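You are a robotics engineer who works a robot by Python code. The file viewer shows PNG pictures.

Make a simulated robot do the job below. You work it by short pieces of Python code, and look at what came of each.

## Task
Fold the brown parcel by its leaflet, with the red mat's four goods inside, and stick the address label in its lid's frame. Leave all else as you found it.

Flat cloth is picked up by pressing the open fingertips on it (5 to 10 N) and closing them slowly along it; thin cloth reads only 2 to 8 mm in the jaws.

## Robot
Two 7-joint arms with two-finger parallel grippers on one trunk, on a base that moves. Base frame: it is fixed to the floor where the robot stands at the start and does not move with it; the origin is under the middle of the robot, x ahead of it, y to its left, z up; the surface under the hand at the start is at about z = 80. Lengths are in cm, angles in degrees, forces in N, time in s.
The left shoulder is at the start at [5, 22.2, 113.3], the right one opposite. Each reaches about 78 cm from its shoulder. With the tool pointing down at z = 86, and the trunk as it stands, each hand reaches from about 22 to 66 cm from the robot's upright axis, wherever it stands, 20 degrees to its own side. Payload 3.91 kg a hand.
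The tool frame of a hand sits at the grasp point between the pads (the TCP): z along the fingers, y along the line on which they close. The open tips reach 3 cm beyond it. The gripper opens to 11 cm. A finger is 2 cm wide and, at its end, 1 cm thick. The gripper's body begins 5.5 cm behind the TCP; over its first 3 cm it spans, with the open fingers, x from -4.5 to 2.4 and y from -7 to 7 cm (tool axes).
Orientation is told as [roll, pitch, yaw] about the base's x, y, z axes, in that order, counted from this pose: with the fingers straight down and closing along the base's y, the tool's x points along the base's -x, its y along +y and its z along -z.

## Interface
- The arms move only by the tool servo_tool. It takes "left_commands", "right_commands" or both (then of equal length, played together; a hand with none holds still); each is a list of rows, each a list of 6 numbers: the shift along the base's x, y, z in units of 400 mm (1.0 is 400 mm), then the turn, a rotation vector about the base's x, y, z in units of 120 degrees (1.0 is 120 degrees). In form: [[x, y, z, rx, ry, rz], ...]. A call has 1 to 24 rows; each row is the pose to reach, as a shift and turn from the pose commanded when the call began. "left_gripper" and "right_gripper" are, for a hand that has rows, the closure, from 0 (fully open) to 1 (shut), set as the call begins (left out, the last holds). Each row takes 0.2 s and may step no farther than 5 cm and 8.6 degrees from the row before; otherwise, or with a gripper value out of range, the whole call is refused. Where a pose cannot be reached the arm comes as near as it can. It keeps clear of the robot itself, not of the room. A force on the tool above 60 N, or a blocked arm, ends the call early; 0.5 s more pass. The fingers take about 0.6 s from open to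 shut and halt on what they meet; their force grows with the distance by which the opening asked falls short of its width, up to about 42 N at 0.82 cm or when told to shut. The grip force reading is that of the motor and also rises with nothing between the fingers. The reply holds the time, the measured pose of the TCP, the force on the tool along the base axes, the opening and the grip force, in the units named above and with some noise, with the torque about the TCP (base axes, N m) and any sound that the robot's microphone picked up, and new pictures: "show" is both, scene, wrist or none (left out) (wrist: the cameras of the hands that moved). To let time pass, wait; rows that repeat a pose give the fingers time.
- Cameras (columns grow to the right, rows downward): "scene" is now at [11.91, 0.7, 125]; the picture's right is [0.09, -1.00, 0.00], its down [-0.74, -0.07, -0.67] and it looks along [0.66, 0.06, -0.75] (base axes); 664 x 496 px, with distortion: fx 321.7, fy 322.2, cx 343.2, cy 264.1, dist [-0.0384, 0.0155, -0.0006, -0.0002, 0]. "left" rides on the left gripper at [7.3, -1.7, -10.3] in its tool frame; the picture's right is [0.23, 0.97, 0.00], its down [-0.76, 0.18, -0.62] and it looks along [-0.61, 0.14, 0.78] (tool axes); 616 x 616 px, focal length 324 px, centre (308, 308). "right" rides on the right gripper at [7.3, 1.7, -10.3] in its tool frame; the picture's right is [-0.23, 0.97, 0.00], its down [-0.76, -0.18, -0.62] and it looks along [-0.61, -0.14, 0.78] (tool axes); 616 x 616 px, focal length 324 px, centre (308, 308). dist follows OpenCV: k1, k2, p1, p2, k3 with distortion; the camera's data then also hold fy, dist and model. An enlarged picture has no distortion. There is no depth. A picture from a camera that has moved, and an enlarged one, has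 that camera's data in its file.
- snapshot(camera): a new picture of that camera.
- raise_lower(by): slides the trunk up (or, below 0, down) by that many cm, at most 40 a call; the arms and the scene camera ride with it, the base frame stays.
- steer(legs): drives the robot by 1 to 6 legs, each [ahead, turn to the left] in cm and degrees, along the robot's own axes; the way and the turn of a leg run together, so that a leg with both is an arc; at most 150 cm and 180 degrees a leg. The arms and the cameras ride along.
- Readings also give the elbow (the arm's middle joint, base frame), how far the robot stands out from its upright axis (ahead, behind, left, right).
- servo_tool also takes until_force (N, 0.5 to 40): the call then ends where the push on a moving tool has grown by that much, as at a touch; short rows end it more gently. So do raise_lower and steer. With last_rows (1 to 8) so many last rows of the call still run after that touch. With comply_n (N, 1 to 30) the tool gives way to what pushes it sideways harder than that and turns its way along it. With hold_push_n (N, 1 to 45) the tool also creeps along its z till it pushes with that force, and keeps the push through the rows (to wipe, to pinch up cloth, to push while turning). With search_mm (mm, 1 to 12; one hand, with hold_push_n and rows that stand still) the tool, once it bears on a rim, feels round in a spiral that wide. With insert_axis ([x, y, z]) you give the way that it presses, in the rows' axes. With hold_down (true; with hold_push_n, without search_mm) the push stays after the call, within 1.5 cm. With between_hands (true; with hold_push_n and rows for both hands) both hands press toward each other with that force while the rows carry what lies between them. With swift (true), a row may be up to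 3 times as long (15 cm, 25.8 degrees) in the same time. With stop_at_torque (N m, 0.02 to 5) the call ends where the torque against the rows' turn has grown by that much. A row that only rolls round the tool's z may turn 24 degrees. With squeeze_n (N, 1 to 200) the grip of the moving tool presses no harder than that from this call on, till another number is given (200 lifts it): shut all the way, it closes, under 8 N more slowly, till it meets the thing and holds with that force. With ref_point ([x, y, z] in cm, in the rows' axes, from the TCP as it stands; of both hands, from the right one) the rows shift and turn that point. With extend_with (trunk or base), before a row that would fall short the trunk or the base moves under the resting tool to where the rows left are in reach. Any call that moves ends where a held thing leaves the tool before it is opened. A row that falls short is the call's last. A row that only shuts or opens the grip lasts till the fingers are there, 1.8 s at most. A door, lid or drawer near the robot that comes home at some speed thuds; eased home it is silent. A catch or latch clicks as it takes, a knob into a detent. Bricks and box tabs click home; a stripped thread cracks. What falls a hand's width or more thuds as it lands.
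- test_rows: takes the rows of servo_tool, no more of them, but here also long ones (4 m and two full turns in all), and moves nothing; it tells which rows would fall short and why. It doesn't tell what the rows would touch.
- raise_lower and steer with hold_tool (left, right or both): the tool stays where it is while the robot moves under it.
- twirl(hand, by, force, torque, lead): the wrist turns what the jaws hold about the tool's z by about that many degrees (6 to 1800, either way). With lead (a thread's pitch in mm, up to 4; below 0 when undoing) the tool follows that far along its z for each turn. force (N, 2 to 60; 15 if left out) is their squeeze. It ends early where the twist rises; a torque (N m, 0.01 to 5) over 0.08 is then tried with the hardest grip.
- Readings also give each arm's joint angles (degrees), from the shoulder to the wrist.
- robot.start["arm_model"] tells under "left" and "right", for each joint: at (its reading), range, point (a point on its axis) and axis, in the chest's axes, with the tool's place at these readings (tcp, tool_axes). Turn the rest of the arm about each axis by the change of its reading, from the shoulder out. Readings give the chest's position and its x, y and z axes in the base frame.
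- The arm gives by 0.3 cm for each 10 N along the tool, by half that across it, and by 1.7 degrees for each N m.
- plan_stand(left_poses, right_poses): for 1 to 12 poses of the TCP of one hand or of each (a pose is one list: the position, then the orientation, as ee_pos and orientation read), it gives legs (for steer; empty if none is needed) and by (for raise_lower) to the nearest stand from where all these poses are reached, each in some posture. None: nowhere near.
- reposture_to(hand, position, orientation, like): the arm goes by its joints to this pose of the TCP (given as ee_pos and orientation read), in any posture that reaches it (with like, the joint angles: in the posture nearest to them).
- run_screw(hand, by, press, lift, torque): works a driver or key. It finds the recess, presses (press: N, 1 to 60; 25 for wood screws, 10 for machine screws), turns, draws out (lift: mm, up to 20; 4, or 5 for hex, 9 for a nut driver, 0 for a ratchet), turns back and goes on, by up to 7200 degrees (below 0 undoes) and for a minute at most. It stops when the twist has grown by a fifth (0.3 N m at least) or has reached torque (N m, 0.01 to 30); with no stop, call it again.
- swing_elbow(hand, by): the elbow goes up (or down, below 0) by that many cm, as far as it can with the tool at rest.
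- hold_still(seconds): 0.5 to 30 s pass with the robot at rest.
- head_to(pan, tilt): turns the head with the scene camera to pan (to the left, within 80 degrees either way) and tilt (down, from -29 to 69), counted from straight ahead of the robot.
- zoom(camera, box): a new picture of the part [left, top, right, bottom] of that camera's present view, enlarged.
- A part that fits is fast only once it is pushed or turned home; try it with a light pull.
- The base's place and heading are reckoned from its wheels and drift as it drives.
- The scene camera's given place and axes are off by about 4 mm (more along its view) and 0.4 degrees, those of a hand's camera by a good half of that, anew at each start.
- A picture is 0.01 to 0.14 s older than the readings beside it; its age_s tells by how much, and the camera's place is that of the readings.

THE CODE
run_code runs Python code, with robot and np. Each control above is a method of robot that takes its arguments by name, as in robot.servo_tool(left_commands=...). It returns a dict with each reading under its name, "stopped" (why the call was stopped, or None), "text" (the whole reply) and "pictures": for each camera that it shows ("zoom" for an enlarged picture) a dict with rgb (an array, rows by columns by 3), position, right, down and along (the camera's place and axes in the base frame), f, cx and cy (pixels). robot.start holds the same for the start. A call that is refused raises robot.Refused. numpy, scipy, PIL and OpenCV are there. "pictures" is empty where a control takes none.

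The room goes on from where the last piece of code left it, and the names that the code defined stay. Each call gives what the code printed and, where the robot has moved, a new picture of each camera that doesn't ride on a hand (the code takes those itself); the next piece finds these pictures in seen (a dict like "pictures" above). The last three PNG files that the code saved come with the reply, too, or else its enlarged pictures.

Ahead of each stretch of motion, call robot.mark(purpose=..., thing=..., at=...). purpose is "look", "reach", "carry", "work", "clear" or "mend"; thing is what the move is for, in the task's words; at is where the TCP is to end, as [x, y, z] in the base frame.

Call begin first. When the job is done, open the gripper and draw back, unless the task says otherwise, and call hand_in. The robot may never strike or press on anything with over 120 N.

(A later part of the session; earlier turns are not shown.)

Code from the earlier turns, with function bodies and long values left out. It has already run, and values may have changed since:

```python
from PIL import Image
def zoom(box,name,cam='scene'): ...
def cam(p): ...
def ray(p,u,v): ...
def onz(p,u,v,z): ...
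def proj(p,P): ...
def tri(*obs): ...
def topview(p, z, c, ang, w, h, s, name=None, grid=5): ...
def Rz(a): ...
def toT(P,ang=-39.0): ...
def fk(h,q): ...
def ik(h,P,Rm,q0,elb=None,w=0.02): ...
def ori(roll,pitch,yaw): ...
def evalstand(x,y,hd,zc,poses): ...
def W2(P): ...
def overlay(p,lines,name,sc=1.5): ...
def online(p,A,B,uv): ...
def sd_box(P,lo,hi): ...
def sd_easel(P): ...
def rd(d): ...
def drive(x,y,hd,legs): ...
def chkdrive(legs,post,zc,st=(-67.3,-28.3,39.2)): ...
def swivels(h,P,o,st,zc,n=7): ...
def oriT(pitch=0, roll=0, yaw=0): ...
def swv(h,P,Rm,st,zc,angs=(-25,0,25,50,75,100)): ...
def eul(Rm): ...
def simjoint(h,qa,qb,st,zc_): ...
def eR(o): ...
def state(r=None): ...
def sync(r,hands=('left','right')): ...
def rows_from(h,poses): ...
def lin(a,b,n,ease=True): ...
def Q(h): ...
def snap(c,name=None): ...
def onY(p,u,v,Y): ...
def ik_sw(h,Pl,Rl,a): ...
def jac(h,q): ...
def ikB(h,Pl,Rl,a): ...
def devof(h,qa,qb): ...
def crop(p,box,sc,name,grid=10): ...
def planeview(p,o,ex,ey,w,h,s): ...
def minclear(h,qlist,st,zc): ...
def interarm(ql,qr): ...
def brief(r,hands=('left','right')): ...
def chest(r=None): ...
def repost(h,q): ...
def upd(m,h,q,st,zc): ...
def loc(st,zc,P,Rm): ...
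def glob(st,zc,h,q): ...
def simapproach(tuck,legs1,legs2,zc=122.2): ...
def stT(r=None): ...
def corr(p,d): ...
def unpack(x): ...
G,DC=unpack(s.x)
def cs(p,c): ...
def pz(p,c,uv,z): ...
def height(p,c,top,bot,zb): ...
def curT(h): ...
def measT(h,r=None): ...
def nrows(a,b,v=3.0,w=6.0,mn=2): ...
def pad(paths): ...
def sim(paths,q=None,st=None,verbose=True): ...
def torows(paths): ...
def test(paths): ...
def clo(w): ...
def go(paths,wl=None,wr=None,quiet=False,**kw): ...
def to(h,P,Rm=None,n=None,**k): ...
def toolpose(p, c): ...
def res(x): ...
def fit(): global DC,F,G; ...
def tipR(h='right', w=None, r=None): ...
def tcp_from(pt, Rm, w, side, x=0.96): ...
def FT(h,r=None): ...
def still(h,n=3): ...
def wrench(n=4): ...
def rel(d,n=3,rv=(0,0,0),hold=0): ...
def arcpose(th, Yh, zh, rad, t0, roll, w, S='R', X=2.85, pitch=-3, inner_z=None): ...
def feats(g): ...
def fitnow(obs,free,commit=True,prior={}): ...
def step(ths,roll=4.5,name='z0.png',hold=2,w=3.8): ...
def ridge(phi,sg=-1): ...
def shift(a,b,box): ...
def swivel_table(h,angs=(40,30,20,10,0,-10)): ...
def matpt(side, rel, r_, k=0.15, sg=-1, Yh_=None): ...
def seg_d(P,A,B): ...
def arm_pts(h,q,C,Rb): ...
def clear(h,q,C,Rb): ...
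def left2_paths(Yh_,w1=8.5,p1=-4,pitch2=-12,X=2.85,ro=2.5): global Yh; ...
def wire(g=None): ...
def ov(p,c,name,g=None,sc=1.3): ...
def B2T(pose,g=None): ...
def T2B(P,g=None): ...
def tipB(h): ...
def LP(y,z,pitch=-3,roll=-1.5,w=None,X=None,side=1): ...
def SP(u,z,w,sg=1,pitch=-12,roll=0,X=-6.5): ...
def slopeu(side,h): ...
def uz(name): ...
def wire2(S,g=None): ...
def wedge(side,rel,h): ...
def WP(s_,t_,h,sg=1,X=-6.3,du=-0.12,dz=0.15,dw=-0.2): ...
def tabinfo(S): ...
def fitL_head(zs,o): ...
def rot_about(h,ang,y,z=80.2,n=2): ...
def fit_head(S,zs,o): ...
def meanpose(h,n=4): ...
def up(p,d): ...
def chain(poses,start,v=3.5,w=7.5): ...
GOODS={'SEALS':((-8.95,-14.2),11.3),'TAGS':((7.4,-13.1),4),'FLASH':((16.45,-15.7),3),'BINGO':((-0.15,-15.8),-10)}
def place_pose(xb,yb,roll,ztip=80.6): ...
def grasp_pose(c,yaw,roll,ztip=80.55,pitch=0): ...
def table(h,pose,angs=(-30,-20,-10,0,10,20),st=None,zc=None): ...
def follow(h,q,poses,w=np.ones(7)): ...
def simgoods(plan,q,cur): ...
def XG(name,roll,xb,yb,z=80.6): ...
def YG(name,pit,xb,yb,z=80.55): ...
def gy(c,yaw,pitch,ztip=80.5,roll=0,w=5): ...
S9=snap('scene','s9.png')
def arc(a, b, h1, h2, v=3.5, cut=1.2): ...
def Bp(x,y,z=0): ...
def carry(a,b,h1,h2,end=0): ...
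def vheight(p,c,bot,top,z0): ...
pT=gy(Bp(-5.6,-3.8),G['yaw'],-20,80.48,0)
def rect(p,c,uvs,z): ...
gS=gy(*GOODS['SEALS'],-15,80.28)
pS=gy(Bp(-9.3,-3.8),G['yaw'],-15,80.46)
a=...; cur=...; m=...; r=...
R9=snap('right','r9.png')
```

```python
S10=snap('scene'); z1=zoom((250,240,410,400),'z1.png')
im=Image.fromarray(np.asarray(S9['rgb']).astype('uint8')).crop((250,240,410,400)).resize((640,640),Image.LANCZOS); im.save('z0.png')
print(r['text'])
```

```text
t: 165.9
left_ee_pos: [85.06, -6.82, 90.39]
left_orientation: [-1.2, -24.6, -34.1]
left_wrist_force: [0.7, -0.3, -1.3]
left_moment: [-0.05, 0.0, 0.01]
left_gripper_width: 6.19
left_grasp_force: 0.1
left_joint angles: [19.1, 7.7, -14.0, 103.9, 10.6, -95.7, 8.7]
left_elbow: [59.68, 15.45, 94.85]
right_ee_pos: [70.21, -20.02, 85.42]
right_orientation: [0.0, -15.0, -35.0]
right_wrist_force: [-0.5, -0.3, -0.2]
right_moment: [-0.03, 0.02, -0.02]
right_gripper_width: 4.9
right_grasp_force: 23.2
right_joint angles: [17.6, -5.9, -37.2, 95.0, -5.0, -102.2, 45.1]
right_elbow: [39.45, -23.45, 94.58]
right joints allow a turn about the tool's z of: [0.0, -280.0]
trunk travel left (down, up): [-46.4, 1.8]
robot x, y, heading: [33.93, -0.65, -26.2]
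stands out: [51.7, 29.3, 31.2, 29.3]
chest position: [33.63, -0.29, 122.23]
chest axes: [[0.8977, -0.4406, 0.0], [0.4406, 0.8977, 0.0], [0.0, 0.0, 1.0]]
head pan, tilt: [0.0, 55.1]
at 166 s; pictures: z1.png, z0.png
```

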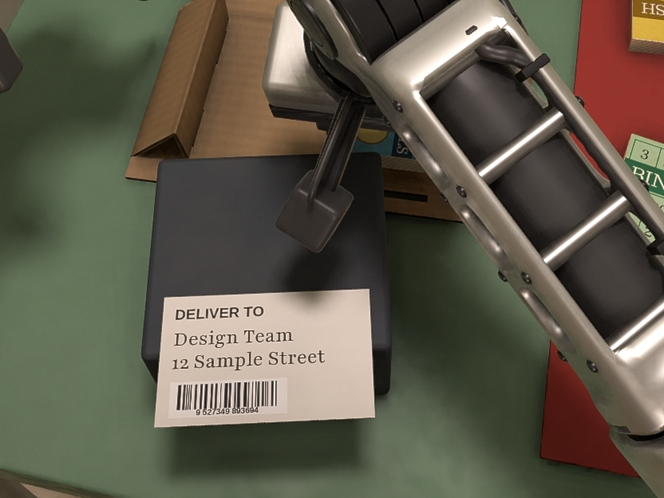

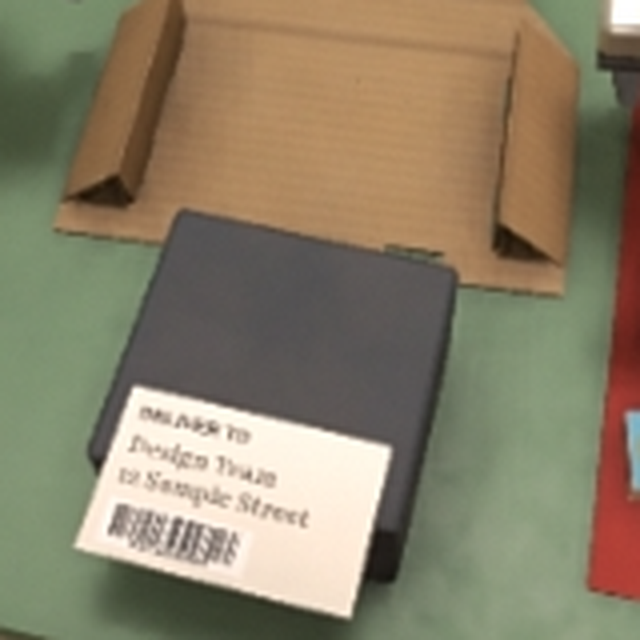

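```python
f=lambda u,v:(250+u/4,240+v/4)
for zt in (87.2,):
    print('before',[pz(S9,'s',f(*uv),zt).round(2).tolist() for uv in [(180,210),(457,268),(405,535),(88,455)]])
    print('after',[pz(z1,'s',uv,zt).round(2).tolist() for uv in [(160,158),(382,152),(393,357),(141,362)]])
    print('label before',[pz(S9,'s',f(*uv),zt).round(2).tolist() for uv in [(134,386),(392,446),(351,619),(75,548)]])
    print('label after',[pz(z1,'s',uv,zt).round(2).tolist() for uv in [(163,297),(370,289),(375,417),(154,427)]])
print('box frontL',pz(S9,'s',f(52,232),80.33).round(2),pz(z1,'s',(124,179),80.33).round(2), feats(G)['frontL'].round(2))
print('bottom FR before',pz(S9,'s',f(396,582),80.03).round(2),'after',pz(z1,'s',(390,394),80.03).round(2))
print('wrist view of block corner',[pz(R9,'r',uv,87.2).round(2) for uv in [(281,281),(614,176),(73,2)]])
print('wrist view frontR',pz(R9,'r',(106,202),80.33).round(2),feats(G)['frontR'].round(2))
```

```text
before [[-5.45, 8.02, 87.2], [-5.59, -3.58, 87.2], [-16.38, -3.7, 87.2], [-16.08, 8.22, 87.2]]
after [[-5.94, 11.42, 87.2], [-3.0, -0.05, 87.2], [-13.81, -2.92, 87.2], [-16.62, 8.57, 87.2]]
label before [[-13.16, 7.43, 87.2], [-13.3, -2.57, 87.2], [-19.56, -2.48, 87.2], [-19.37, 7.54, 87.2]]
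label after [[-13.33, 8.65, 87.2], [-10.73, -1.12, 87.2], [-16.71, -2.69, 87.2], [-19.32, 6.96, 87.2]]
box frontL [-4.28 15.52 80.33] [-4.25 15.57 80.33] [-4.07 15.69 80.36]
bottom FR before [-16.21  -3.46  80.03] after [-13.34  -2.79  80.03]
wrist view of block corner [array([-3.16, -0.22, 87.2 ]), array([-4.97,  7.47, 87.2 ]), array([-9.22, -1.75, 87.2 ])]
wrist view frontR [-2.39 -8.3  80.33] [-2.39 -8.29 80.36]
at 166 s; pictures: none, as the robot has not moved
```

```python
BLK={'c':np.array([-9.85,4.25]),'yaw':14.3,'h':np.array([5.6,6.0])}; BLK0={'c':np.array([-10.88,2.24]),'yaw':0.0}
def sd_block(S):
    L=(S-np.r_[BLK['c'],0])@Rz(BLK['yaw'])
    return np.minimum(sd_box(L,[-BLK['h'][0],-BLK['h'][1],79],[BLK['h'][0],BLK['h'][1],87.25]),sd_box(L,[-8.9,-5.2,87.0],[-2,5.4,87.3]))
def hand_pts(h,P,Rm,w,held=None):
    L=[]
    for s in (-1,1):
        for z,t in ((2.97,1.0),(2,1.05),(0.7,1.1),(0.69,1.6),(-1,1.7),(-2.5,1.9),(-4,2.2),(-5.5,2.3)):
            for x in (-1,0,1):
                for y in (0,t): L.append([x,s*(w/2+y),z])
    for z in (-5.5,-7,-8.5,-10.5):
        for x in np.linspace(-4.5,2.4,6):
            for y in np.linspace(-7,7,11):
                if z==-5.5 or x in (-4.5,2.4) or abs(y)==7: L.append([x,y,z])
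    r=[0]*len(L); L.append([7.3,-1.7 if h=='left' else 1.7,-11]); r.append(2.6)
    S=np.array(L)@Rm.T+P
    if held is not None: S=np.vstack([S,held@Rm.T+P]); r+= [0]*len(held)
    return S,np.array(r,float)
def dense(path,start,k=4):
    out=[];a=start
    for b in path: out+=lin(a,b,k,ease=False); a=b
    return out
def held_pts(pose,c,yaw,lx,ly,z0=80.2,z1=81.6):
    S=np.array([Rz(yaw)@[x*lx/2,y*ly/2,0]+[c[0],c[1],z] for x in np.linspace(-1,1,7) for y in np.linspace(-1,1,5) for z in (z0,z1)])
    return (S-pose[0])@pose[1]
def sd_walls(S):
    B=np.array([T2B(p) for p in S]) if len(S)<5 else (S-[G['x0'],G['y0'],G['z']])@Rz(G['yaw'])
    ay=np.abs(B[:,1]); d=np.maximum.reduce([8.45-ay,((ay-12.2)*0.725+B[:,2]*0.688),B[:,2]-3.5,B[:,0]-0,-11.55-B[:,0]])
    return d
def hcheck(h,path,w,held=None,start=None):
    b=9;wl=9
    for P,Rm in dense(path,start or curT(h)):
        S,r=hand_pts(h,P,Rm,w,held); b=min(b,(sd_block(S)-r).min()); wl=min(wl,(sd_walls(S)-r).min())
    print(h,'hand: block %.1f walls %.1f'%(b,wl)); return b,wl
_clear0=clear
def clear(h,q,C,Rb):
    d=_clear0(h,q,C,Rb); S,r=arm_pts(h,q,C,Rb); d['block']=(sd_block(S)-r).min(); return d
a=to('right',*up(pS,-0.02),n=2); b,wl=hcheck('right',a,5.55)
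if b>0.5:
    r=go({'right':a},until_force=4)
    r=go({'right':still('right',1)},wr=5.55)
    gB=gy(*GOODS['BINGO'],-17,80.33); cur=curT('right')
    a=chain([up(cur,2),(cur[0]+[0.8,0,4.4],cur[1]),(cur[0]+[1.2,-2.5,4.8],cur[1]),(gB[0]+[0.3,2.5,4.6],gB[1]),up(gB,3.0)],cur)
    q,m,ia=sim({'right':a}); hcheck('right',a[:2],5.55); hcheck('right',a[2:],6.8,start=a[1])
```

```text
right hand: block 1.0 walls 0.3
right T [ 0.09  0.24 83.54] o [-0.1, -15.0, -35.0] F [0.7 0.8 0. ] w 4.9 g 23.4 q [17.0, -5.0, -38.0, 93.0, -4.0, -99.0, 46.0] elb [-22. -22.  94.]
stopped None t 167.0 []
right T [8.000e-02 2.500e-01 8.355e+01] o [0.0, -15.0, -35.0] F [-0.  -0.8  0.3] w 5.59 g 0.0 q [17.0, -5.0, -38.0, 93.0, -4.0, -99.0, 46.0] elb [-22. -22.  94.]
stopped None t 167.7 []
sim {'reasel': 0.9, 'rblock': 2.9} inter 5.5 err 0.0 {'right': ([4.0, 11.0, -23.0, 119.0, -1.0, -106.0, 47.0], [-26.0, -32.0, 93.0])}
right hand: block 1.5 walls 0.3
right hand: block 3.0 walls 1.1
at 168 s; pictures: scene
```

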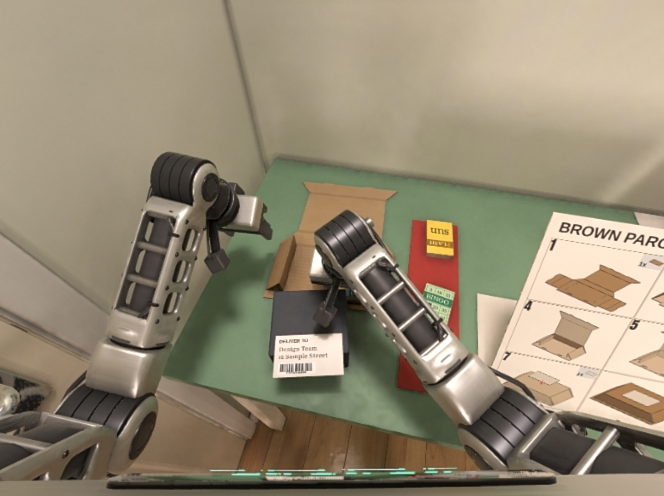

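```python
robot.mark(purpose='reach',thing='BINGO cards on the red mat',at=list(W2(gB[0])))
r=go({'right':a[:2]},quiet=True); R10=snap('right','r10.png')
r=go({'right':a[2:]},wr=6.8)
R9=snap('right','r9.png')
```

```text
right T [ -0.46 -15.92  86.51] o [-0.1, -16.8, -49.0] F [-0.2  0.6 -0.9] w 6.78 g 0.0 q [4.0, 11.0, -23.0, 119.0, -1.0, -106.0, 46.0] elb [-26. -32.  93.]
stopped None t 170.2 []
at 170 s; pictures: scene, r10.png, r9.png
```

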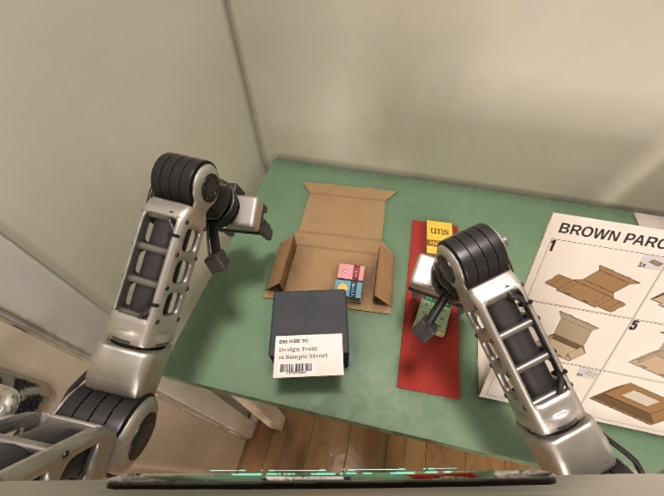

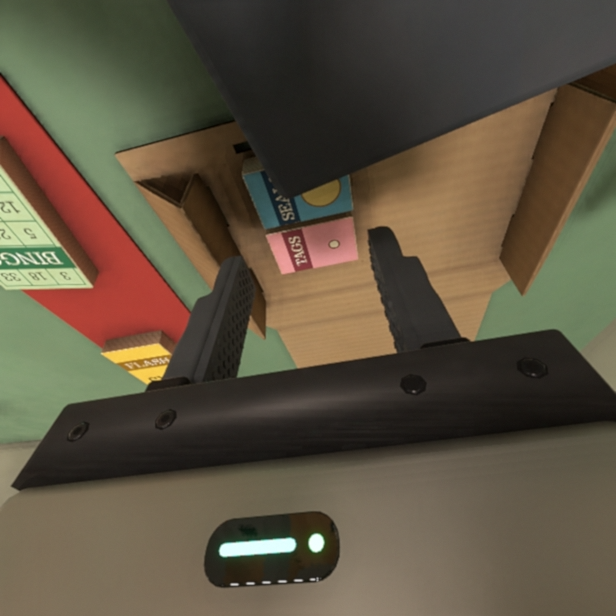

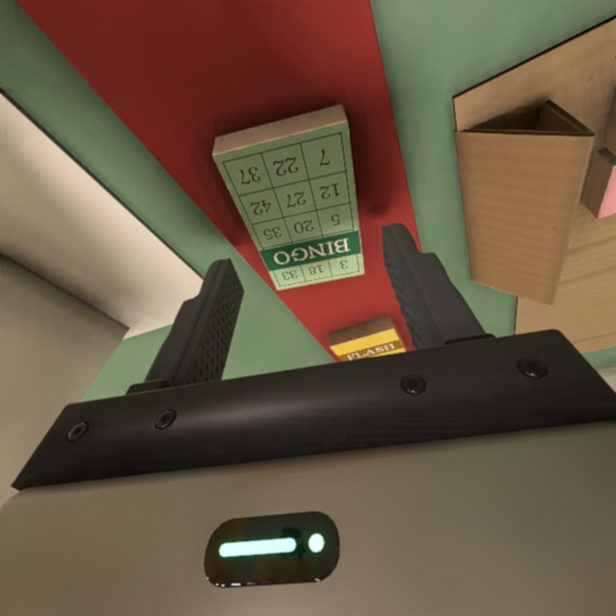

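```python
rect(R9,'r',[(213,157),(348,121),(364,275),(278,291)],81.6)
print('TAGS',[T2B(pz(R10,'r',uv,81.63)).round(2).tolist() for uv in [(265,233),(353,215),(358,260),(280,274)]])
print('SEALS',[T2B(pz(R10,'r',uv,81.63)).round(2).tolist() for uv in [(243,175),(353,211),(264,230)]])
gB=gy(*GOODS['BINGO'],-17,80.3); pB=gy(Bp(-5.9,3.0),G['yaw'],-17,80.47)
heldB=held_pts(gB,*GOODS['BINGO'],9.05,5.35)
Rmid=lin(gB,pB,10,ease=False)[6][1]
aB=[up(gB,0.6)]+chain([(gB[0]+[0.5,0,3.4],gB[1]),(np.array([3.4,-11,gB[0][2]+5.0]),Rmid),(np.array([4.4,-4,gB[0][2]+5.0]),pB[1]),(pB[0]+[1.0,-2.0,4.6],pB[1]),up(pB,3.2),up(pB,1.8)],up(gB,0.6),v=3.0)
hcheck('right',aB+[pB],5.3,heldB,start=gB)
q0,_,_=sim({'right':to('right',*gB,n=2)})
for lp,pit in [((-10,20,91),-27),((-8,19.8,90.4),-25),((-11,19.5,90.5),-28)]:
    L=to('left',lp,oriT(pit,0,4),n=7)
    q,m,ia=sim({'right':aB+[pB],'left':L},q=q0); hcheck('left',L,6.2)
```

```text
[[-4.91, -18.06, 81.6], [-4.02, -12.67, 81.6], [5.01, -14.32, 81.6], [4.06, -19.65, 81.6]]
centre [ 3.000e-02 -1.618e+01  8.160e+01] Ylen 5.44 Xlen 9.15 yaw -9.8 -10.2
TAGS [[-7.5, -6.24, 81.63], [-7.44, -1.26, 81.63], [-3.93, -1.31, 81.63], [-4.04, -6.37, 81.63]]
SEALS [[-11.1, -6.13, 81.63], [-7.7, -1.23, 81.63], [-7.72, -6.22, 81.63]]
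right hand: block 2.1 walls 1.1
sim {'reasel': 0.9} inter 21.2 err 0.0 {'right': ([1.0, 11.0, -23.0, 115.0, -2.0, -100.0, 47.0], [-27.0, -32.0, 93.0])}
sim {'reasel': 0.9, 'rblock': 2.1, 'lwall': 3.4, 'lhandle': 0.4} inter 2.7 err 0.0 {'right': ([29.0, -12.0, -44.0, 74.0, -2.0, -92.0, 53.0], [-18.0, -18.0, 98.0]), 'left': ([-6.0, 15.0, -8.0, 134.0, 14.0, -97.0, 9.0], [-43.0, 22.0, 93.0])}
left hand: block 4.4 walls 4.2
sim {'reasel': 0.9, 'rblock': 2.1, 'lwall': 3.5, 'lhandle': 0.5} inter 1.7 err 0.0 {'right': ([29.0, -12.0, -44.0, 74.0, -2.0, -92.0, 53.0], [-18.0, -18.0, 98.0]), 'left': ([-1.0, 14.0, -10.0, 128.0, 13.0, -99.0, 9.0], [-41.0, 22.0, 93.0])}
left hand: block 4.2 walls 4.2
sim {'reasel': 0.9, 'rblock': 2.1, 'lwall': 3.7, 'lhandle': 0.6} inter 2.8 err 0.0 {'right': ([29.0, -12.0, -44.0, 74.0, -2.0, -92.0, 53.0], [-18.0, -18.0, 98.0]), 'left': ([-10.0, 15.0, -8.0, 135.0, 13.0, -94.0, 10.0], [-45.0, 22.0, 94.0])}
left hand: block 4.0 walls 4.2
at 170 s; pictures: none, as the robot has not moved
```

```python
GOODS['BINGO']=((0.04,-16.08),-10.0); gB=gy(*GOODS['BINGO'],-17,80.3)
Rl=oriT(-25,0,4); cpt=np.r_[BLK['c'],0]+Rz(BLK['yaw'])@[4.2,6.0,86.2]; print(cpt)
Pc=cpt-Rl@[-0.6,-4.17,2.1]; print(Pc)
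cur=curT('left')
La=chain([(Pc+[1.5,2.4,0.8],Rl),(Pc+[-0.25,0.7,0],Rl)],cur)
Lp=chain([(Pc+[1.1,-2.8,0],Rl)],La[-1],v=0.8)
print(len(La),len(Lp))
q,m,ia=sim({'left':La,'right':to('right',*gB,n=3)}); hcheck('left',La,6.2)
q,m,ia=sim({'left':Lp},q=q)
Lr=chain([(np.array([-10,19.5,90.5]),oriT(-28,0,4))],Lp[-1])
q,m,ia=sim({'left':Lr,'right':aB},q=q)
print(min((Pc+Rl@[x,-4.1,2.97])[2] for x in (-1,1)))
```

```text
[-7.262128   11.10149024 86.2       ]
[-8.95571728 15.21947845 87.72735998]
5 5
sim {'lwall': 4.4, 'lhandle': 1.0, 'lblock': 4.5, 'reasel': 0.8} inter 18.0 err 0.0 {'left': ([-6.0, 11.0, -16.0, 128.0, 6.0, -94.0, 13.0], [-43.0, 20.0, 93.0]), 'right': ([1.0, 11.0, -23.0, 115.0, -2.0, -100.0, 47.0], [-27.0, -33.0, 93.0])}
left hand: block 0.5 walls 2.4
sim {'lhandle': 2.2, 'lblock': 4.4} inter 14.3 err 0.0 {'left': ([-4.0, 7.0, -22.0, 125.0, 0.0, -95.0, 15.0], [-41.0, 18.0, 93.0])}
sim {'lwall': 3.5, 'lhandle': 0.5, 'reasel': 0.9, 'rblock': 3.6} inter 2.4 err 0.0 {'left': ([-7.0, 15.0, -9.0, 133.0, 13.0, -95.0, 10.0], [-44.0, 22.0, 93.0]), 'right': ([29.0, -12.0, -43.0, 76.0, -2.0, -95.0, 53.0], [-17.0, -17.0, 98.0])}
84.73490654426729
at 170 s; pictures: none, as the robot has not moved
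```

```python
robot.mark(purpose='mend',thing='label block, nudged back to its place (right hand reaches for BINGO)',at=list(W2(Lp[-1][0])))
r=go({'left':La,'right':to('right',*gB,n=4)})
r=go({'left':Lp,'right':still('right',1)},wr=0,squeeze_n=27)
z1=zoom((230,240,410,400),'z1.png'); L9=snap('left','l9.png')
```

```text
left T [-9.23 15.83 87.69] o [-1.7, -25.0, -34.6] F [-0.1 -0.5 -0.2] w 6.19 g 0.1 q [-6.0, 12.0, -17.0, 128.0, 6.0, -94.0, 13.0] elb [-43.  20.  93.]
right T [ -0.51 -15.9   83.47] o [-0.1, -16.9, -49.0] F [ 0.8 -0.2  1.1] w 6.78 g 0.0 q [1.0, 11.0, -23.0, 115.0, -2.0, -100.0, 47.0] elb [-27. -33.  93.]
stopped None t 171.6 []
left T [-7.84 13.05 87.88] o [-1.4, -25.0, -34.5] F [-0.3 11.3  1.7] w 6.07 g 0.0 q [-3.0, 8.0, -22.0, 126.0, 1.0, -95.0, 15.0] elb [-41.  18.  92.]
right T [ -0.61 -15.93  83.54] o [-0.2, -16.9, -49.0] F [-0.5  1.4  1.3] w 5.28 g 24.1 q [1.0, 11.0, -23.0, 115.0, -2.0, -100.0, 47.0] elb [-27. -33.  93.]
stopped None t 172.9 []
at 173 s; pictures: scene, z1.png, l9.png
```

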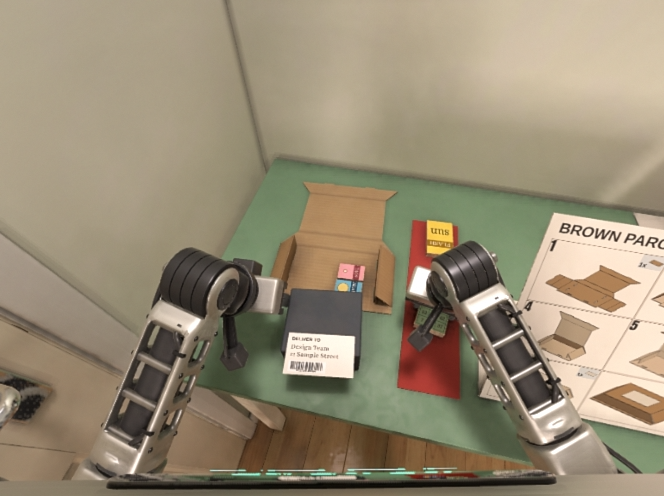

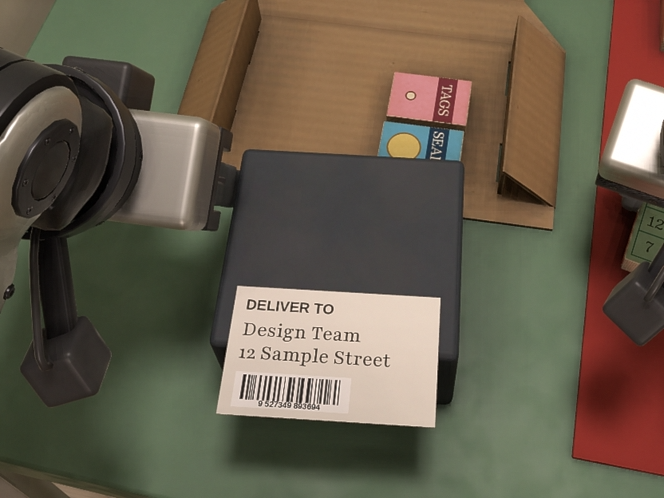

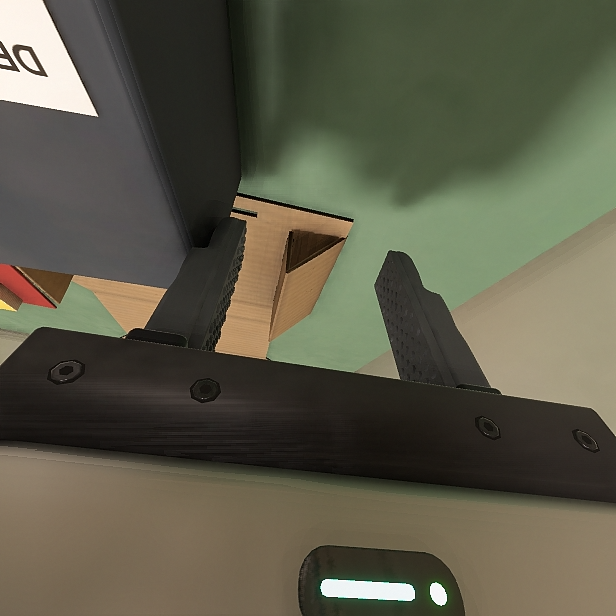

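```python
P=np.array([pz(z1,'s',uv,87.2) for uv in [(243,149),(465,160),(459,362),(210,345)]]); print(P.round(2),P.mean(0))
print('yaw',np.degrees(np.arctan2(-(P[0]-P[1])[0],(P[0]-P[1])[1])),np.degrees(np.arctan2((P[1]-P[2])[1],(P[1]-P[2])[0])))
print('label',[pz(z1,'s',uv,87.2).round(2).tolist() for uv in [(236,286),(440,298),(436,427),(217,414)]])
print('box frontR',pz(z1,'s',(554,229),80.33).round(2),feats(G)['frontR'].round(2))
```

```text
[[ -4.81   8.99  87.2 ]
 [ -2.87  -2.77  87.2 ]
 [-13.7   -4.49  87.2 ]
 [-15.47   7.19  87.2 ]] [-9.21214148  2.22899546 87.2       ]
yaw 9.340863963595174 9.030990378515934
label [[-12.36, 6.92, 87.2], [-10.78, -3.0, 87.2], [-16.87, -4.03, 87.2], [-18.47, 5.83, 87.2]]
box frontR [-2.32 -8.35 80.33] [-2.39 -8.29 80.36]
at 173 s; pictures: none, as the robot has not moved
```

```python
BLK.update(c=np.array([-9.21,2.23]),yaw=9.2)
gB=curT('right'); heldB=held_pts(gB,*GOODS['BINGO'],9.05,5.35); pB=gy(Bp(-5.9,3.0),G['yaw'],-17,80.47)
Rmid=lin(gB,pB,10,ease=False)[7][1]
aB=[up(gB,0.6)]+chain([(gB[0]+[0.8,0,3.4],gB[1]),(np.array([3.8,-12,gB[0][2]+5.0]),Rmid),(np.array([4.6,-5,gB[0][2]+5.0]),pB[1]),(pB[0]+[1.0,-2.0,4.6],pB[1]),up(pB,3.2),up(pB,1.8)],up(gB,0.6),v=3.0)
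b,wl=hcheck('right',aB+[pB],5.3,heldB,start=gB)
cl=curT('left'); Lr=chain([(cl[0]+[-0.3,2.5,0.3],cl[1]),(np.array([-10,19.5,90.5]),oriT(-28,0,4))],cl,v=2.5)
q,m,ia=sim({'left':Lr,'right':aB+[pB]})
if b>1.2 and wl>0.5 and ia>1.5 and m['reasel']>0.7 and m['lhandle']>0.35:
    robot.mark(purpose='carry',thing='BINGO cards into the parcel',at=list(W2(pB[0])))
    r=go({'left':Lr,'right':aB})
    R9=snap('right','r9.png')
```

```text
right hand: block 2.1 walls 1.1
sim {'lwall': 3.4, 'lhandle': 0.5, 'lblock': 4.6, 'reasel': 0.8, 'rblock': 2.1} inter 2.2 err 0.0 {'left': ([-8.0, 15.0, -9.0, 134.0, 13.0, -95.0, 10.0], [-44.0, 22.0, 93.0]), 'right': ([29.0, -12.0, -44.0, 74.0, -2.0, -92.0, 53.0], [-18.0, -18.0, 98.0])}
left T [-9.86 19.52 90.48] o [-2.0, -27.9, -34.7] F [-0.2 -0.8 -0.1] w 6.18 g 0.0 q [-7.0, 15.0, -9.0, 133.0, 13.0, -95.0, 10.0] elb [-44.  22.  94.]
right T [ 2.79  7.09 85.48] o [-0.1, -16.8, -34.9] F [ 0.4 -0.2 -0.2] w 5.28 g 24.3 q [27.0, -14.0, -39.0, 76.0, -6.0, -95.0, 49.0] elb [-19. -16.  98.]
stopped None t 176.1 []
at 176 s; pictures: scene, r9.png
```

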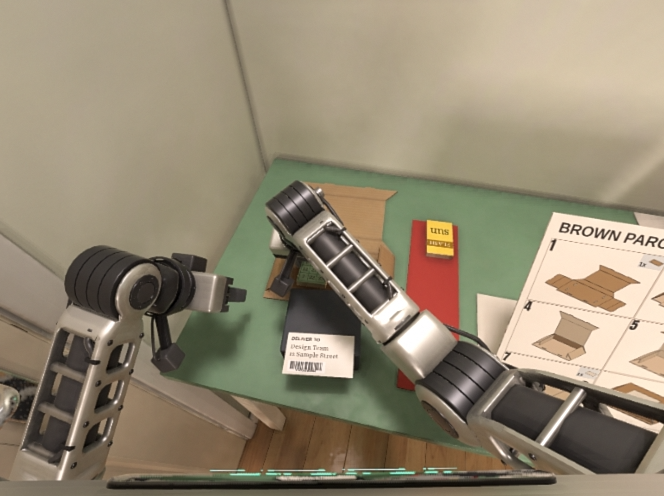

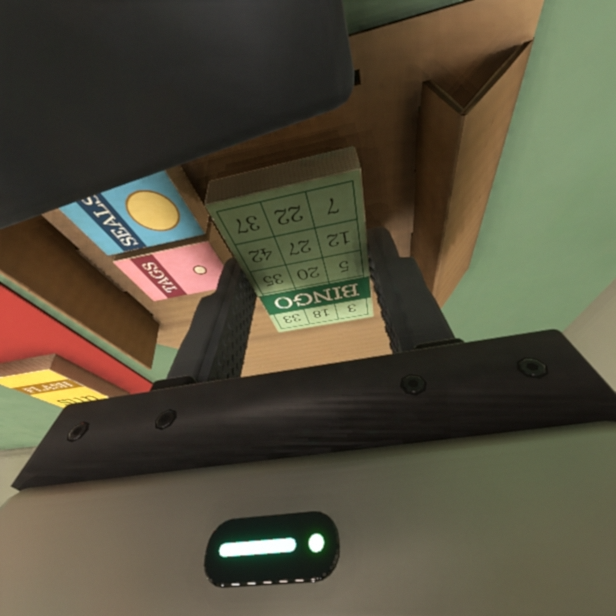

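```python
r=go({'right':to('right',*up(pB,-0.05),n=3)},until_force=4)
r=go({'right':still('right',1)},wr=5.85)
cur=curT('right'); Rk=oriT(-12,0,0)
def kp(X,Y=1.4): return (np.array([X,Y,86.9])-Rk@[1.0,0,1.2],Rk)
aK=chain([up(cur,2.2),(cur[0]+[-0.5,-1.5,4.0],Rk),kp(-2.2)],cur); aK2=chain([kp(-6.0)],aK[-1],v=0.9)
q,m,ia=sim({'right':aK}); hcheck('right',aK,6.4); q,m,ia=sim({'right':aK2},q=q); print(aK[-1][0],len(aK),len(aK2))
print([ (aK2[-1][0]+Rk@[x,y,2.97]).round(2) for x in (1,-1) for y in (-3.7,3.7)])
for roll in (-12,-16,-20):
    gF=grasp_pose(*GOODS['FLASH'],roll,80.3)
    aF=chain([(aK2[-1][0]+[3,-0.5,0.5],Rk),(gF[0]+[-2,3,4.6],gF[1]),up(gF,3),gF],aK2[-1]); print(roll,len(aF)); q2,m,ia=sim({'right':aF},q=q); hcheck('right',aF[2:],11,start=aF[1])
```

```text
right T [ 2.87  7.26 83.45] o [-0.1, -16.8, -34.9] F [ 0.3 -0.8 -0.6] w 5.28 g 23.6 q [28.0, -12.0, -43.0, 74.0, -3.0, -92.0, 53.0] elb [-18. -17.  97.]
stopped None t 177.3 []
right T [ 2.89  7.25 83.47] o [-0.1, -16.7, -34.9] F [ 0.1 -0.2 -0.2] w 5.9 g 0.1 q [28.0, -12.0, -43.0, 74.0, -3.0, -92.0, 53.0] elb [-18. -17.  97.]
stopped None t 177.8 []
sim {'rblock': 4.0} inter 2.3 err 0.0 {'right': ([22.0, -6.0, -41.0, 97.0, 0.0, -110.0, 54.0], [-20.0, -21.0, 96.0])}
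right hand: block 0.5 walls 0.7
sim {} inter 3.9 err 0.0 {'right': ([18.0, -6.0, -45.0, 103.0, -2.0, -113.0, 57.0], [-22.0, -22.0, 95.0])}
[-1.47134643  1.4        88.28168881] 4 5
[array([-5.63, -2.3 , 85.17]), array([-5.63,  5.1 , 85.17]), array([-3.68, -2.3 , 85.58]), array([-3.68,  5.1 , 85.58])]
-12 16
sim {'reasel': 1.0} inter 6.1 err 0.0 {'right': ([41.0, -5.0, -3.0, 54.0, -13.0, -99.0, 105.0], [-11.0, -21.0, 101.0])}
right hand: block 3.1 walls 1.4
-16 16
sim {'reasel': 1.6} inter 6.1 err 0.0 {'right': ([42.0, -6.0, -6.0, 52.0, -16.0, -99.0, 107.0], [-11.0, -20.0, 102.0])}
right hand: block 3.1 walls 1.3
-20 16
sim {'reasel': 2.2} inter 6.1 err 0.0 {'right': ([43.0, -6.0, -8.0, 49.0, -18.0, -99.0, 109.0], [-10.0, -20.0, 102.0])}
right hand: block 3.1 walls 1.2
at 178 s; pictures: scene
```

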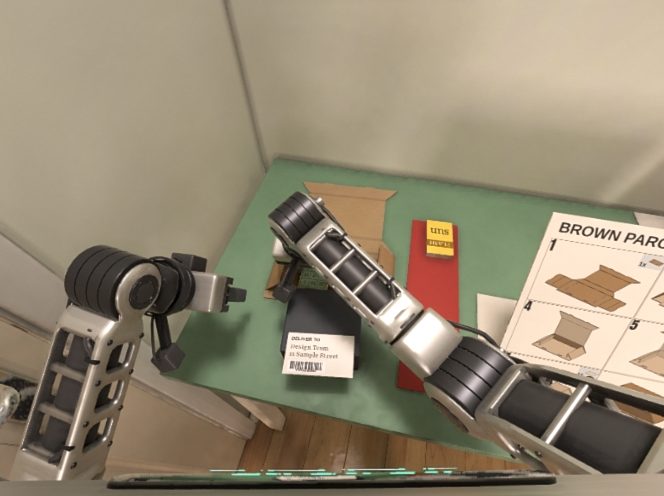

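```python
Rk=oriT(-16,0,0)
def kp(X,Y=1.4): return (np.array([X,Y,86.9])-Rk@[1.0,0,1.2],Rk)
cur=curT('right')
aK=chain([up(cur,2.2),(cur[0]+[-0.5,-1.5,4.0],Rk),kp(-2.1)],cur,v=3.0); aK2=chain([kp(-6.1)],aK[-1],v=0.9)
q,m,ia=sim({'right':aK+aK2}); b,wl=hcheck('right',aK,5.85)
if ia>1.5 and wl>0.4 and b>0.2:
    robot.mark(purpose='mend',thing='label block, squared back to its place',at=list(W2(aK2[-1][0])))
    r=go({'right':aK+aK2})
    R9=snap('right','r9.png'); z1=zoom((230,240,410,400),'z1.png')
```

```text
sim {'rblock': 4.0} inter 2.3 err 0.0 {'right': ([17.0, -5.0, -47.0, 104.0, -5.0, -111.0, 58.0], [-22.0, -22.0, 94.0])}
right hand: block 0.5 walls 0.9
right T [-4.99  1.13 88.61] o [-0.4, -16.9, -38.2] F [12.5 -4.   4.5] w 5.98 g 1.8 q [18.0, -4.0, -48.0, 105.0, -5.0, -112.0, 58.0] elb [-22. -22.  94.]
stopped None t 180.0 []
at 180 s; pictures: scene, r9.png, z1.png
```

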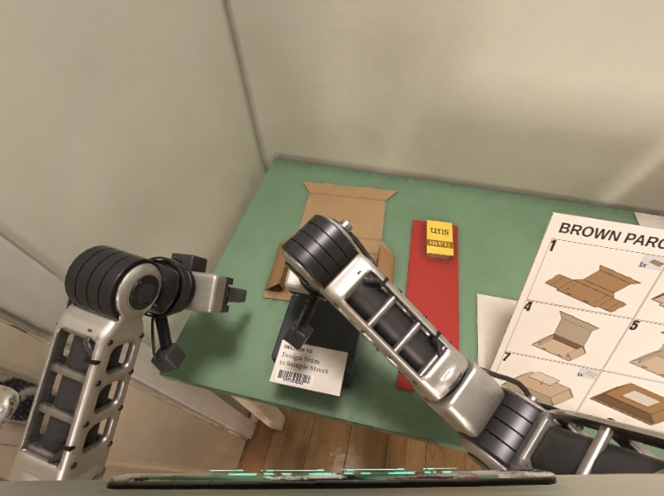

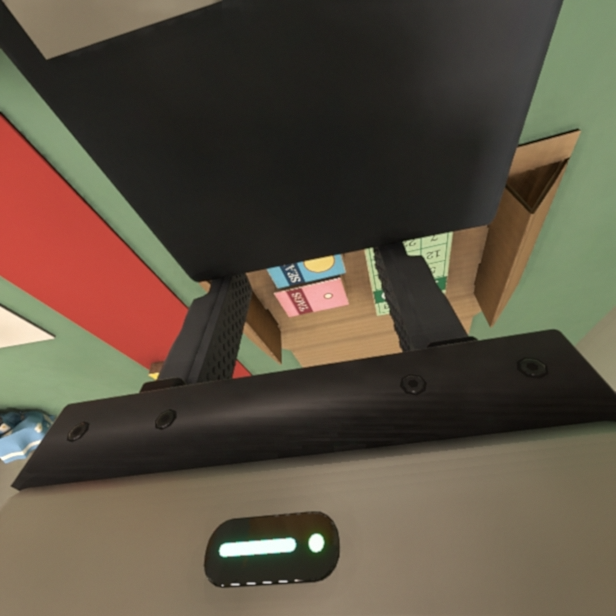

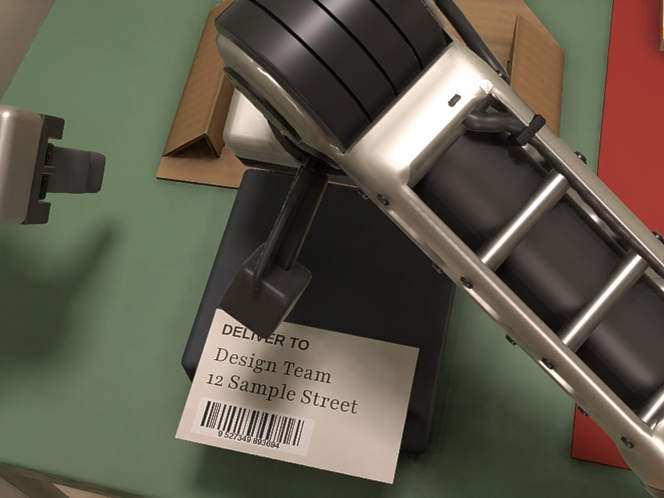

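```python
print([pz(z1,'s',uv,87.2).round(2).tolist() for uv in [(247,169),(181,365)]],'label',[pz(z1,'s',uv,87.2).round(2).tolist() for uv in [(216,308),(419,348),(394,484),(175,438)]])
BLK.update(c=np.array([-11.0,2.3]),yaw=0.5)
GOODS['FLASH']=((16.62,-15.95),2.6)
gF=grasp_pose(*GOODS['FLASH'],-15,80.3); cur=curT('right')
aF=chain([(cur[0]+[3,-0.3,0.4],cur[1]),(gF[0]+[-1.5,2.5,4.6],gF[1]),up(gF,3)],cur,w=8.2); q,m,ia=sim({'right':aF+[gF]}); hcheck('right',aF[1:]+[gF],11,start=aF[0]); print(len(aF))
if m['reasel']>1 and ia>2:
    robot.mark(purpose='reach',thing='FLASH cards on the red mat',at=list(W2(gF[0])))
    r=go({'right':aF[:1]},quiet=True)
    r=go({'right':aF[1:]},wr=11)
    R9=snap('right','r9.png')
```

```text
[[-5.92, 8.3, 87.2], [-16.64, 8.11, 87.2]] label [[-13.62, 7.41, 87.2], [-13.43, -2.6, 87.2], [-19.63, -2.81, 87.2], [-19.85, 7.23, 87.2]]
sim {'reasel': 1.3} inter 5.7 err 0.0 {'right': ([42.0, -6.0, -5.0, 52.0, -15.0, -99.0, 106.0], [-11.0, -21.0, 102.0])}
right hand: block 2.6 walls 1.4
13
right T [ 16.62 -15.38  86.45] o [-0.1, -14.8, -126.4] F [0.6 0.5 0.2] w 10.98 g 0.0 q [42.0, -6.0, -5.0, 57.0, -15.0, -104.0, 105.0] elb [-11. -20. 102.]
stopped None t 183.6 []
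at 184 s; pictures: scene, r9.png
```

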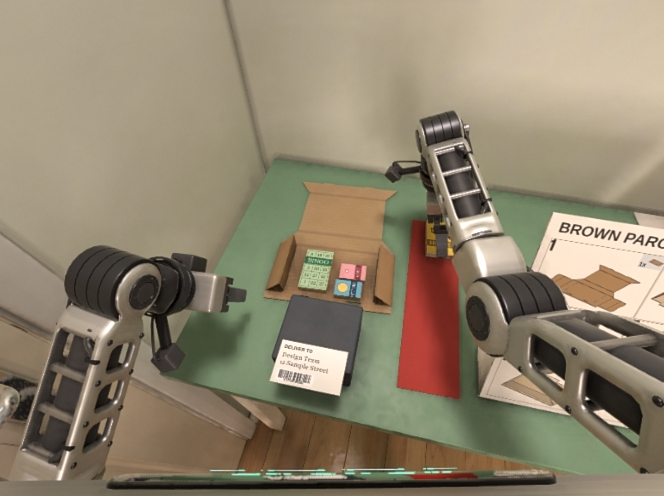

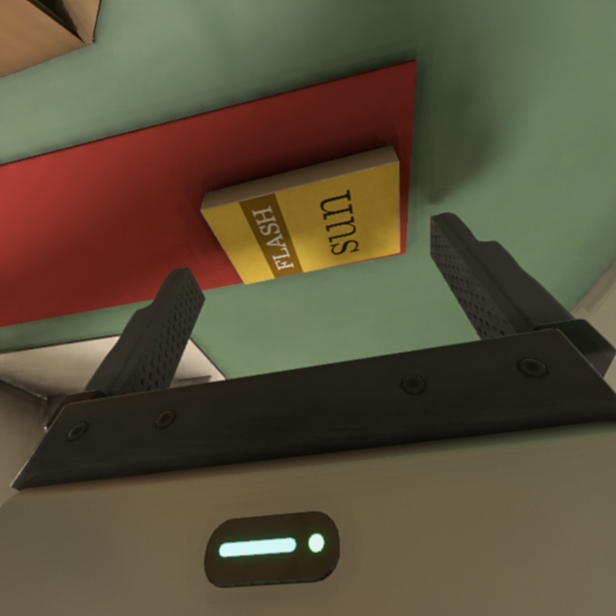

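```python
c=rect(R9,'r',[(245,284),(200,210),(400,160),(401,253)],81.6)
z1=zoom((270,225,390,315),'z1.png')
```

```text
[[12.62, -18.83, 81.6], [12.29, -13.5, 81.6], [21.26, -12.94, 81.6], [21.61, -18.38, 81.6]]
centre [ 16.94 -15.91  81.6 ] Ylen 5.4 Xlen 8.99 yaw 3.6 3.2
at 184 s; pictures: z1.png
```

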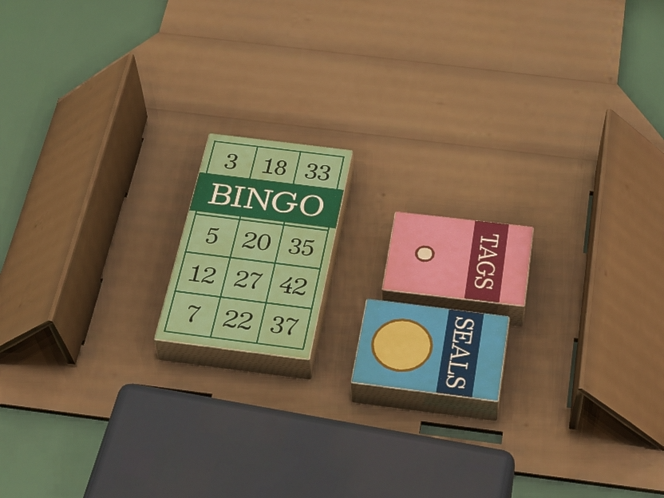

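```python
Bc=np.array([T2B(pz(z1,'s',uv,81.73)) for uv in [(209,134),(352,150),(312,360),(155,341)]]); print('BINGO',Bc.round(2).tolist(),Bc.mean(0))
print('SEALS',[T2B(pz(z1,'s',uv,81.63)).round(2).tolist() for uv in [(367,298),(509,315),(499,402),(351,382)]])
print('slot',[T2B(pz(z1,'s',uv,80.33)).round(2).tolist() for uv in [(421,421),(503,431)]],'back',[T2B(pz(z1,'s',uv,80.33)).round(2).tolist() for uv in [(147,111),(595,160)]])
GOODS['FLASH']=((16.8,-15.92),3.2)
gF=grasp_pose(*GOODS['FLASH'],-15,80.3); pF=place_pose(-5.85,2.95,-15,81.9)
heldF=held_pts(gF,*GOODS['FLASH'],9.05,5.35)
aF=[up(gF,0.6)]+chain([(gF[0]+[-0.5,0.5,3.6],gF[1]),(np.array([12.5,-9,gF[0][2]+5.0]),pF[1]),(np.array([7,1,gF[0][2]+5.0]),pF[1]),up(pF,2.2),up(pF,1.2)],up(gF,0.6),v=3.2)
b,wl=hcheck('right',aF+[pF],9.0,heldF,start=gF); hcheck('right',[up(pF,0.01)],9.8,start=pF)
q,m,ia=sim({'right':[gF]+aF+[pF]}); print(len(aF))
```

```text
BINGO [[-1.71, 5.65, 81.73], [-1.65, 0.36, 81.73], [-10.55, 0.24, 81.73], [-10.61, 5.6, 81.73]] [-6.12783744  2.96204558 81.73      ]
SEALS [[-7.79, -1.18, 81.63], [-7.74, -6.08, 81.63], [-11.15, -6.14, 81.63], [-11.13, -1.18, 81.63]]
slot [[-11.53, -3.61, 80.33], [-11.5, -6.37, 80.33]] back [[0.06, 8.56, 80.33], [0.28, -8.44, 80.33]]
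right hand: block 2.6 walls 1.3
right hand: block 2.2 walls 3.3
sim {'reasel': 1.4, 'rblock': 4.3} inter 4.7 err 0.0 {'right': ([50.0, -21.0, -49.0, 40.0, 17.0, -101.0, 145.0], [-12.0, -12.0, 106.0])}
13
at 184 s; pictures: none, as the robot has not moved
```

```python
pF=place_pose(-6.0,2.95,-15,81.88)
aF=[up(gF,0.6)]+chain([(gF[0]+[-0.5,0.5,3.6],gF[1]),(np.array([12.5,-9,gF[0][2]+5.0]),pF[1]),(np.array([7,1,gF[0][2]+5.0]),pF[1]),up(pF,2.2),up(pF,1.0)],up(gF,0.6),v=3.0)
r=go({'right':to('right',*gF,n=3)})
r=go({'right':still('right',1)},wr=0,squeeze_n=27)
if 8.6<r['right_gripper_width']<9.2:
    robot.mark(purpose='carry',thing='FLASH cards into the parcel',at=list(W2(pF[0])))
    r=go({'right':aF})
R9=snap('right','r9.png')
```

```text
right T [ 16.89 -15.23  83.42] o [0.0, -15.0, -126.1] F [0.5 0.3 0.4] w 10.98 g 0.0 q [42.0, -6.0, -5.0, 52.0, -15.0, -98.0, 106.0] elb [-11. -20. 102.]
stopped None t 184.6 []
right T [ 16.92 -15.27  83.42] o [-0.1, -14.8, -125.6] F [0.  0.  0.9] w 8.91 g 24.3 q [42.0, -6.0, -5.0, 52.0, -15.0, -98.0, 105.0] elb [-11. -21. 101.]
stopped None t 185.9 []
right T [ 3.44  7.82 86.07] o [0.1, -15.0, -125.2] F [-0.4  0.6 -1.1] w 8.91 g 24.7 q [61.0, -15.0, -77.0, 43.0, 50.0, -96.0, 155.0] elb [ -8. -13. 109.]
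stopped None t 190.8 []
at 191 s; pictures: scene, r9.png
```

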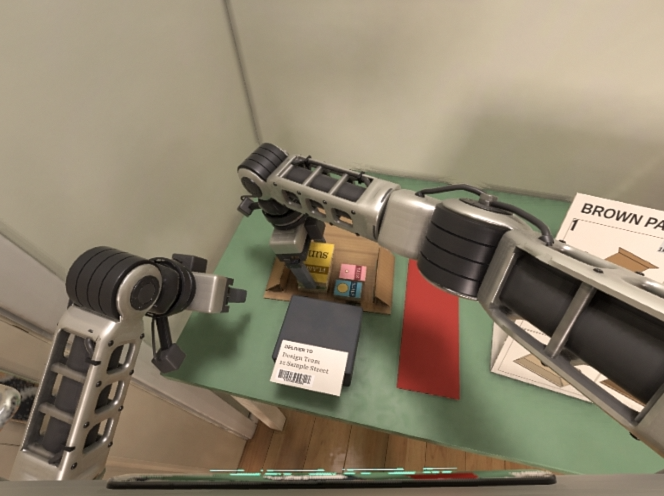

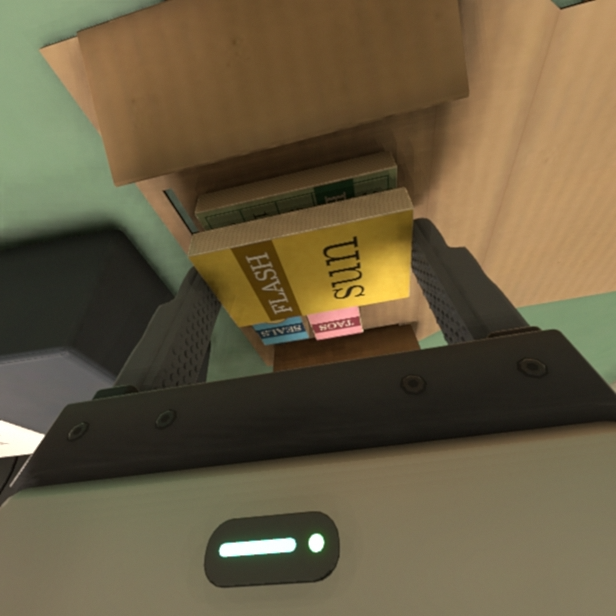

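```python
S11=snap('scene','s11.png'); print(r['text'])
z1=zoom((460,170,664,440),'z1.png')
im=Image.fromarray(np.asarray(S10['rgb']).astype('uint8')).crop((460,170,664,440)).resize((612,810),Image.LANCZOS); im.save('z0.png')
```

```text
t: 190.8
left_ee_pos: [74.62, 1.39, 90.48]
left_orientation: [-2.0, -27.8, -34.6]
left_wrist_force: [0.7, 0.2, -0.2]
left_moment: [-0.02, 0.01, 0.0]
left_gripper_width: 6.18
left_grasp_force: 0.0
left_joint angles: [-7.2, 15.3, -9.1, 133.2, 12.9, -94.7, 10.0]
left_elbow: [49.74, 25.15, 93.38]
right_ee_pos: [77.59, -16.09, 86.07]
right_orientation: [0.1, -15.0, -125.2]
right_wrist_force: [0.1, 0.7, -1.1]
right_moment: [0.0, -0.01, 0.0]
right_gripper_width: 8.91
right_grasp_force: 24.7
right_joint angles: [61.2, -14.8, -76.8, 42.8, 50.1, -96.4, 155.4]
right_elbow: [55.06, -25.0, 108.91]
right joints allow a turn about the tool's z of: [20.0, -330.0]
trunk travel left (down, up): [-46.4, 1.8]
robot x, y, heading: [33.93, -0.66, -26.2]
stands out: [52.7, 29.3, 35.5, 29.3]
chest position: [33.61, -0.37, 122.31]
chest axes: [[0.8977, -0.4406, 0.0], [0.4406, 0.8977, -0.0001], [0.0, 0.0001, 1.0]]
head pan, tilt: [0.0, 55.1]
at 191 s; pictures: s11.png, z1.png, z0.png
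```

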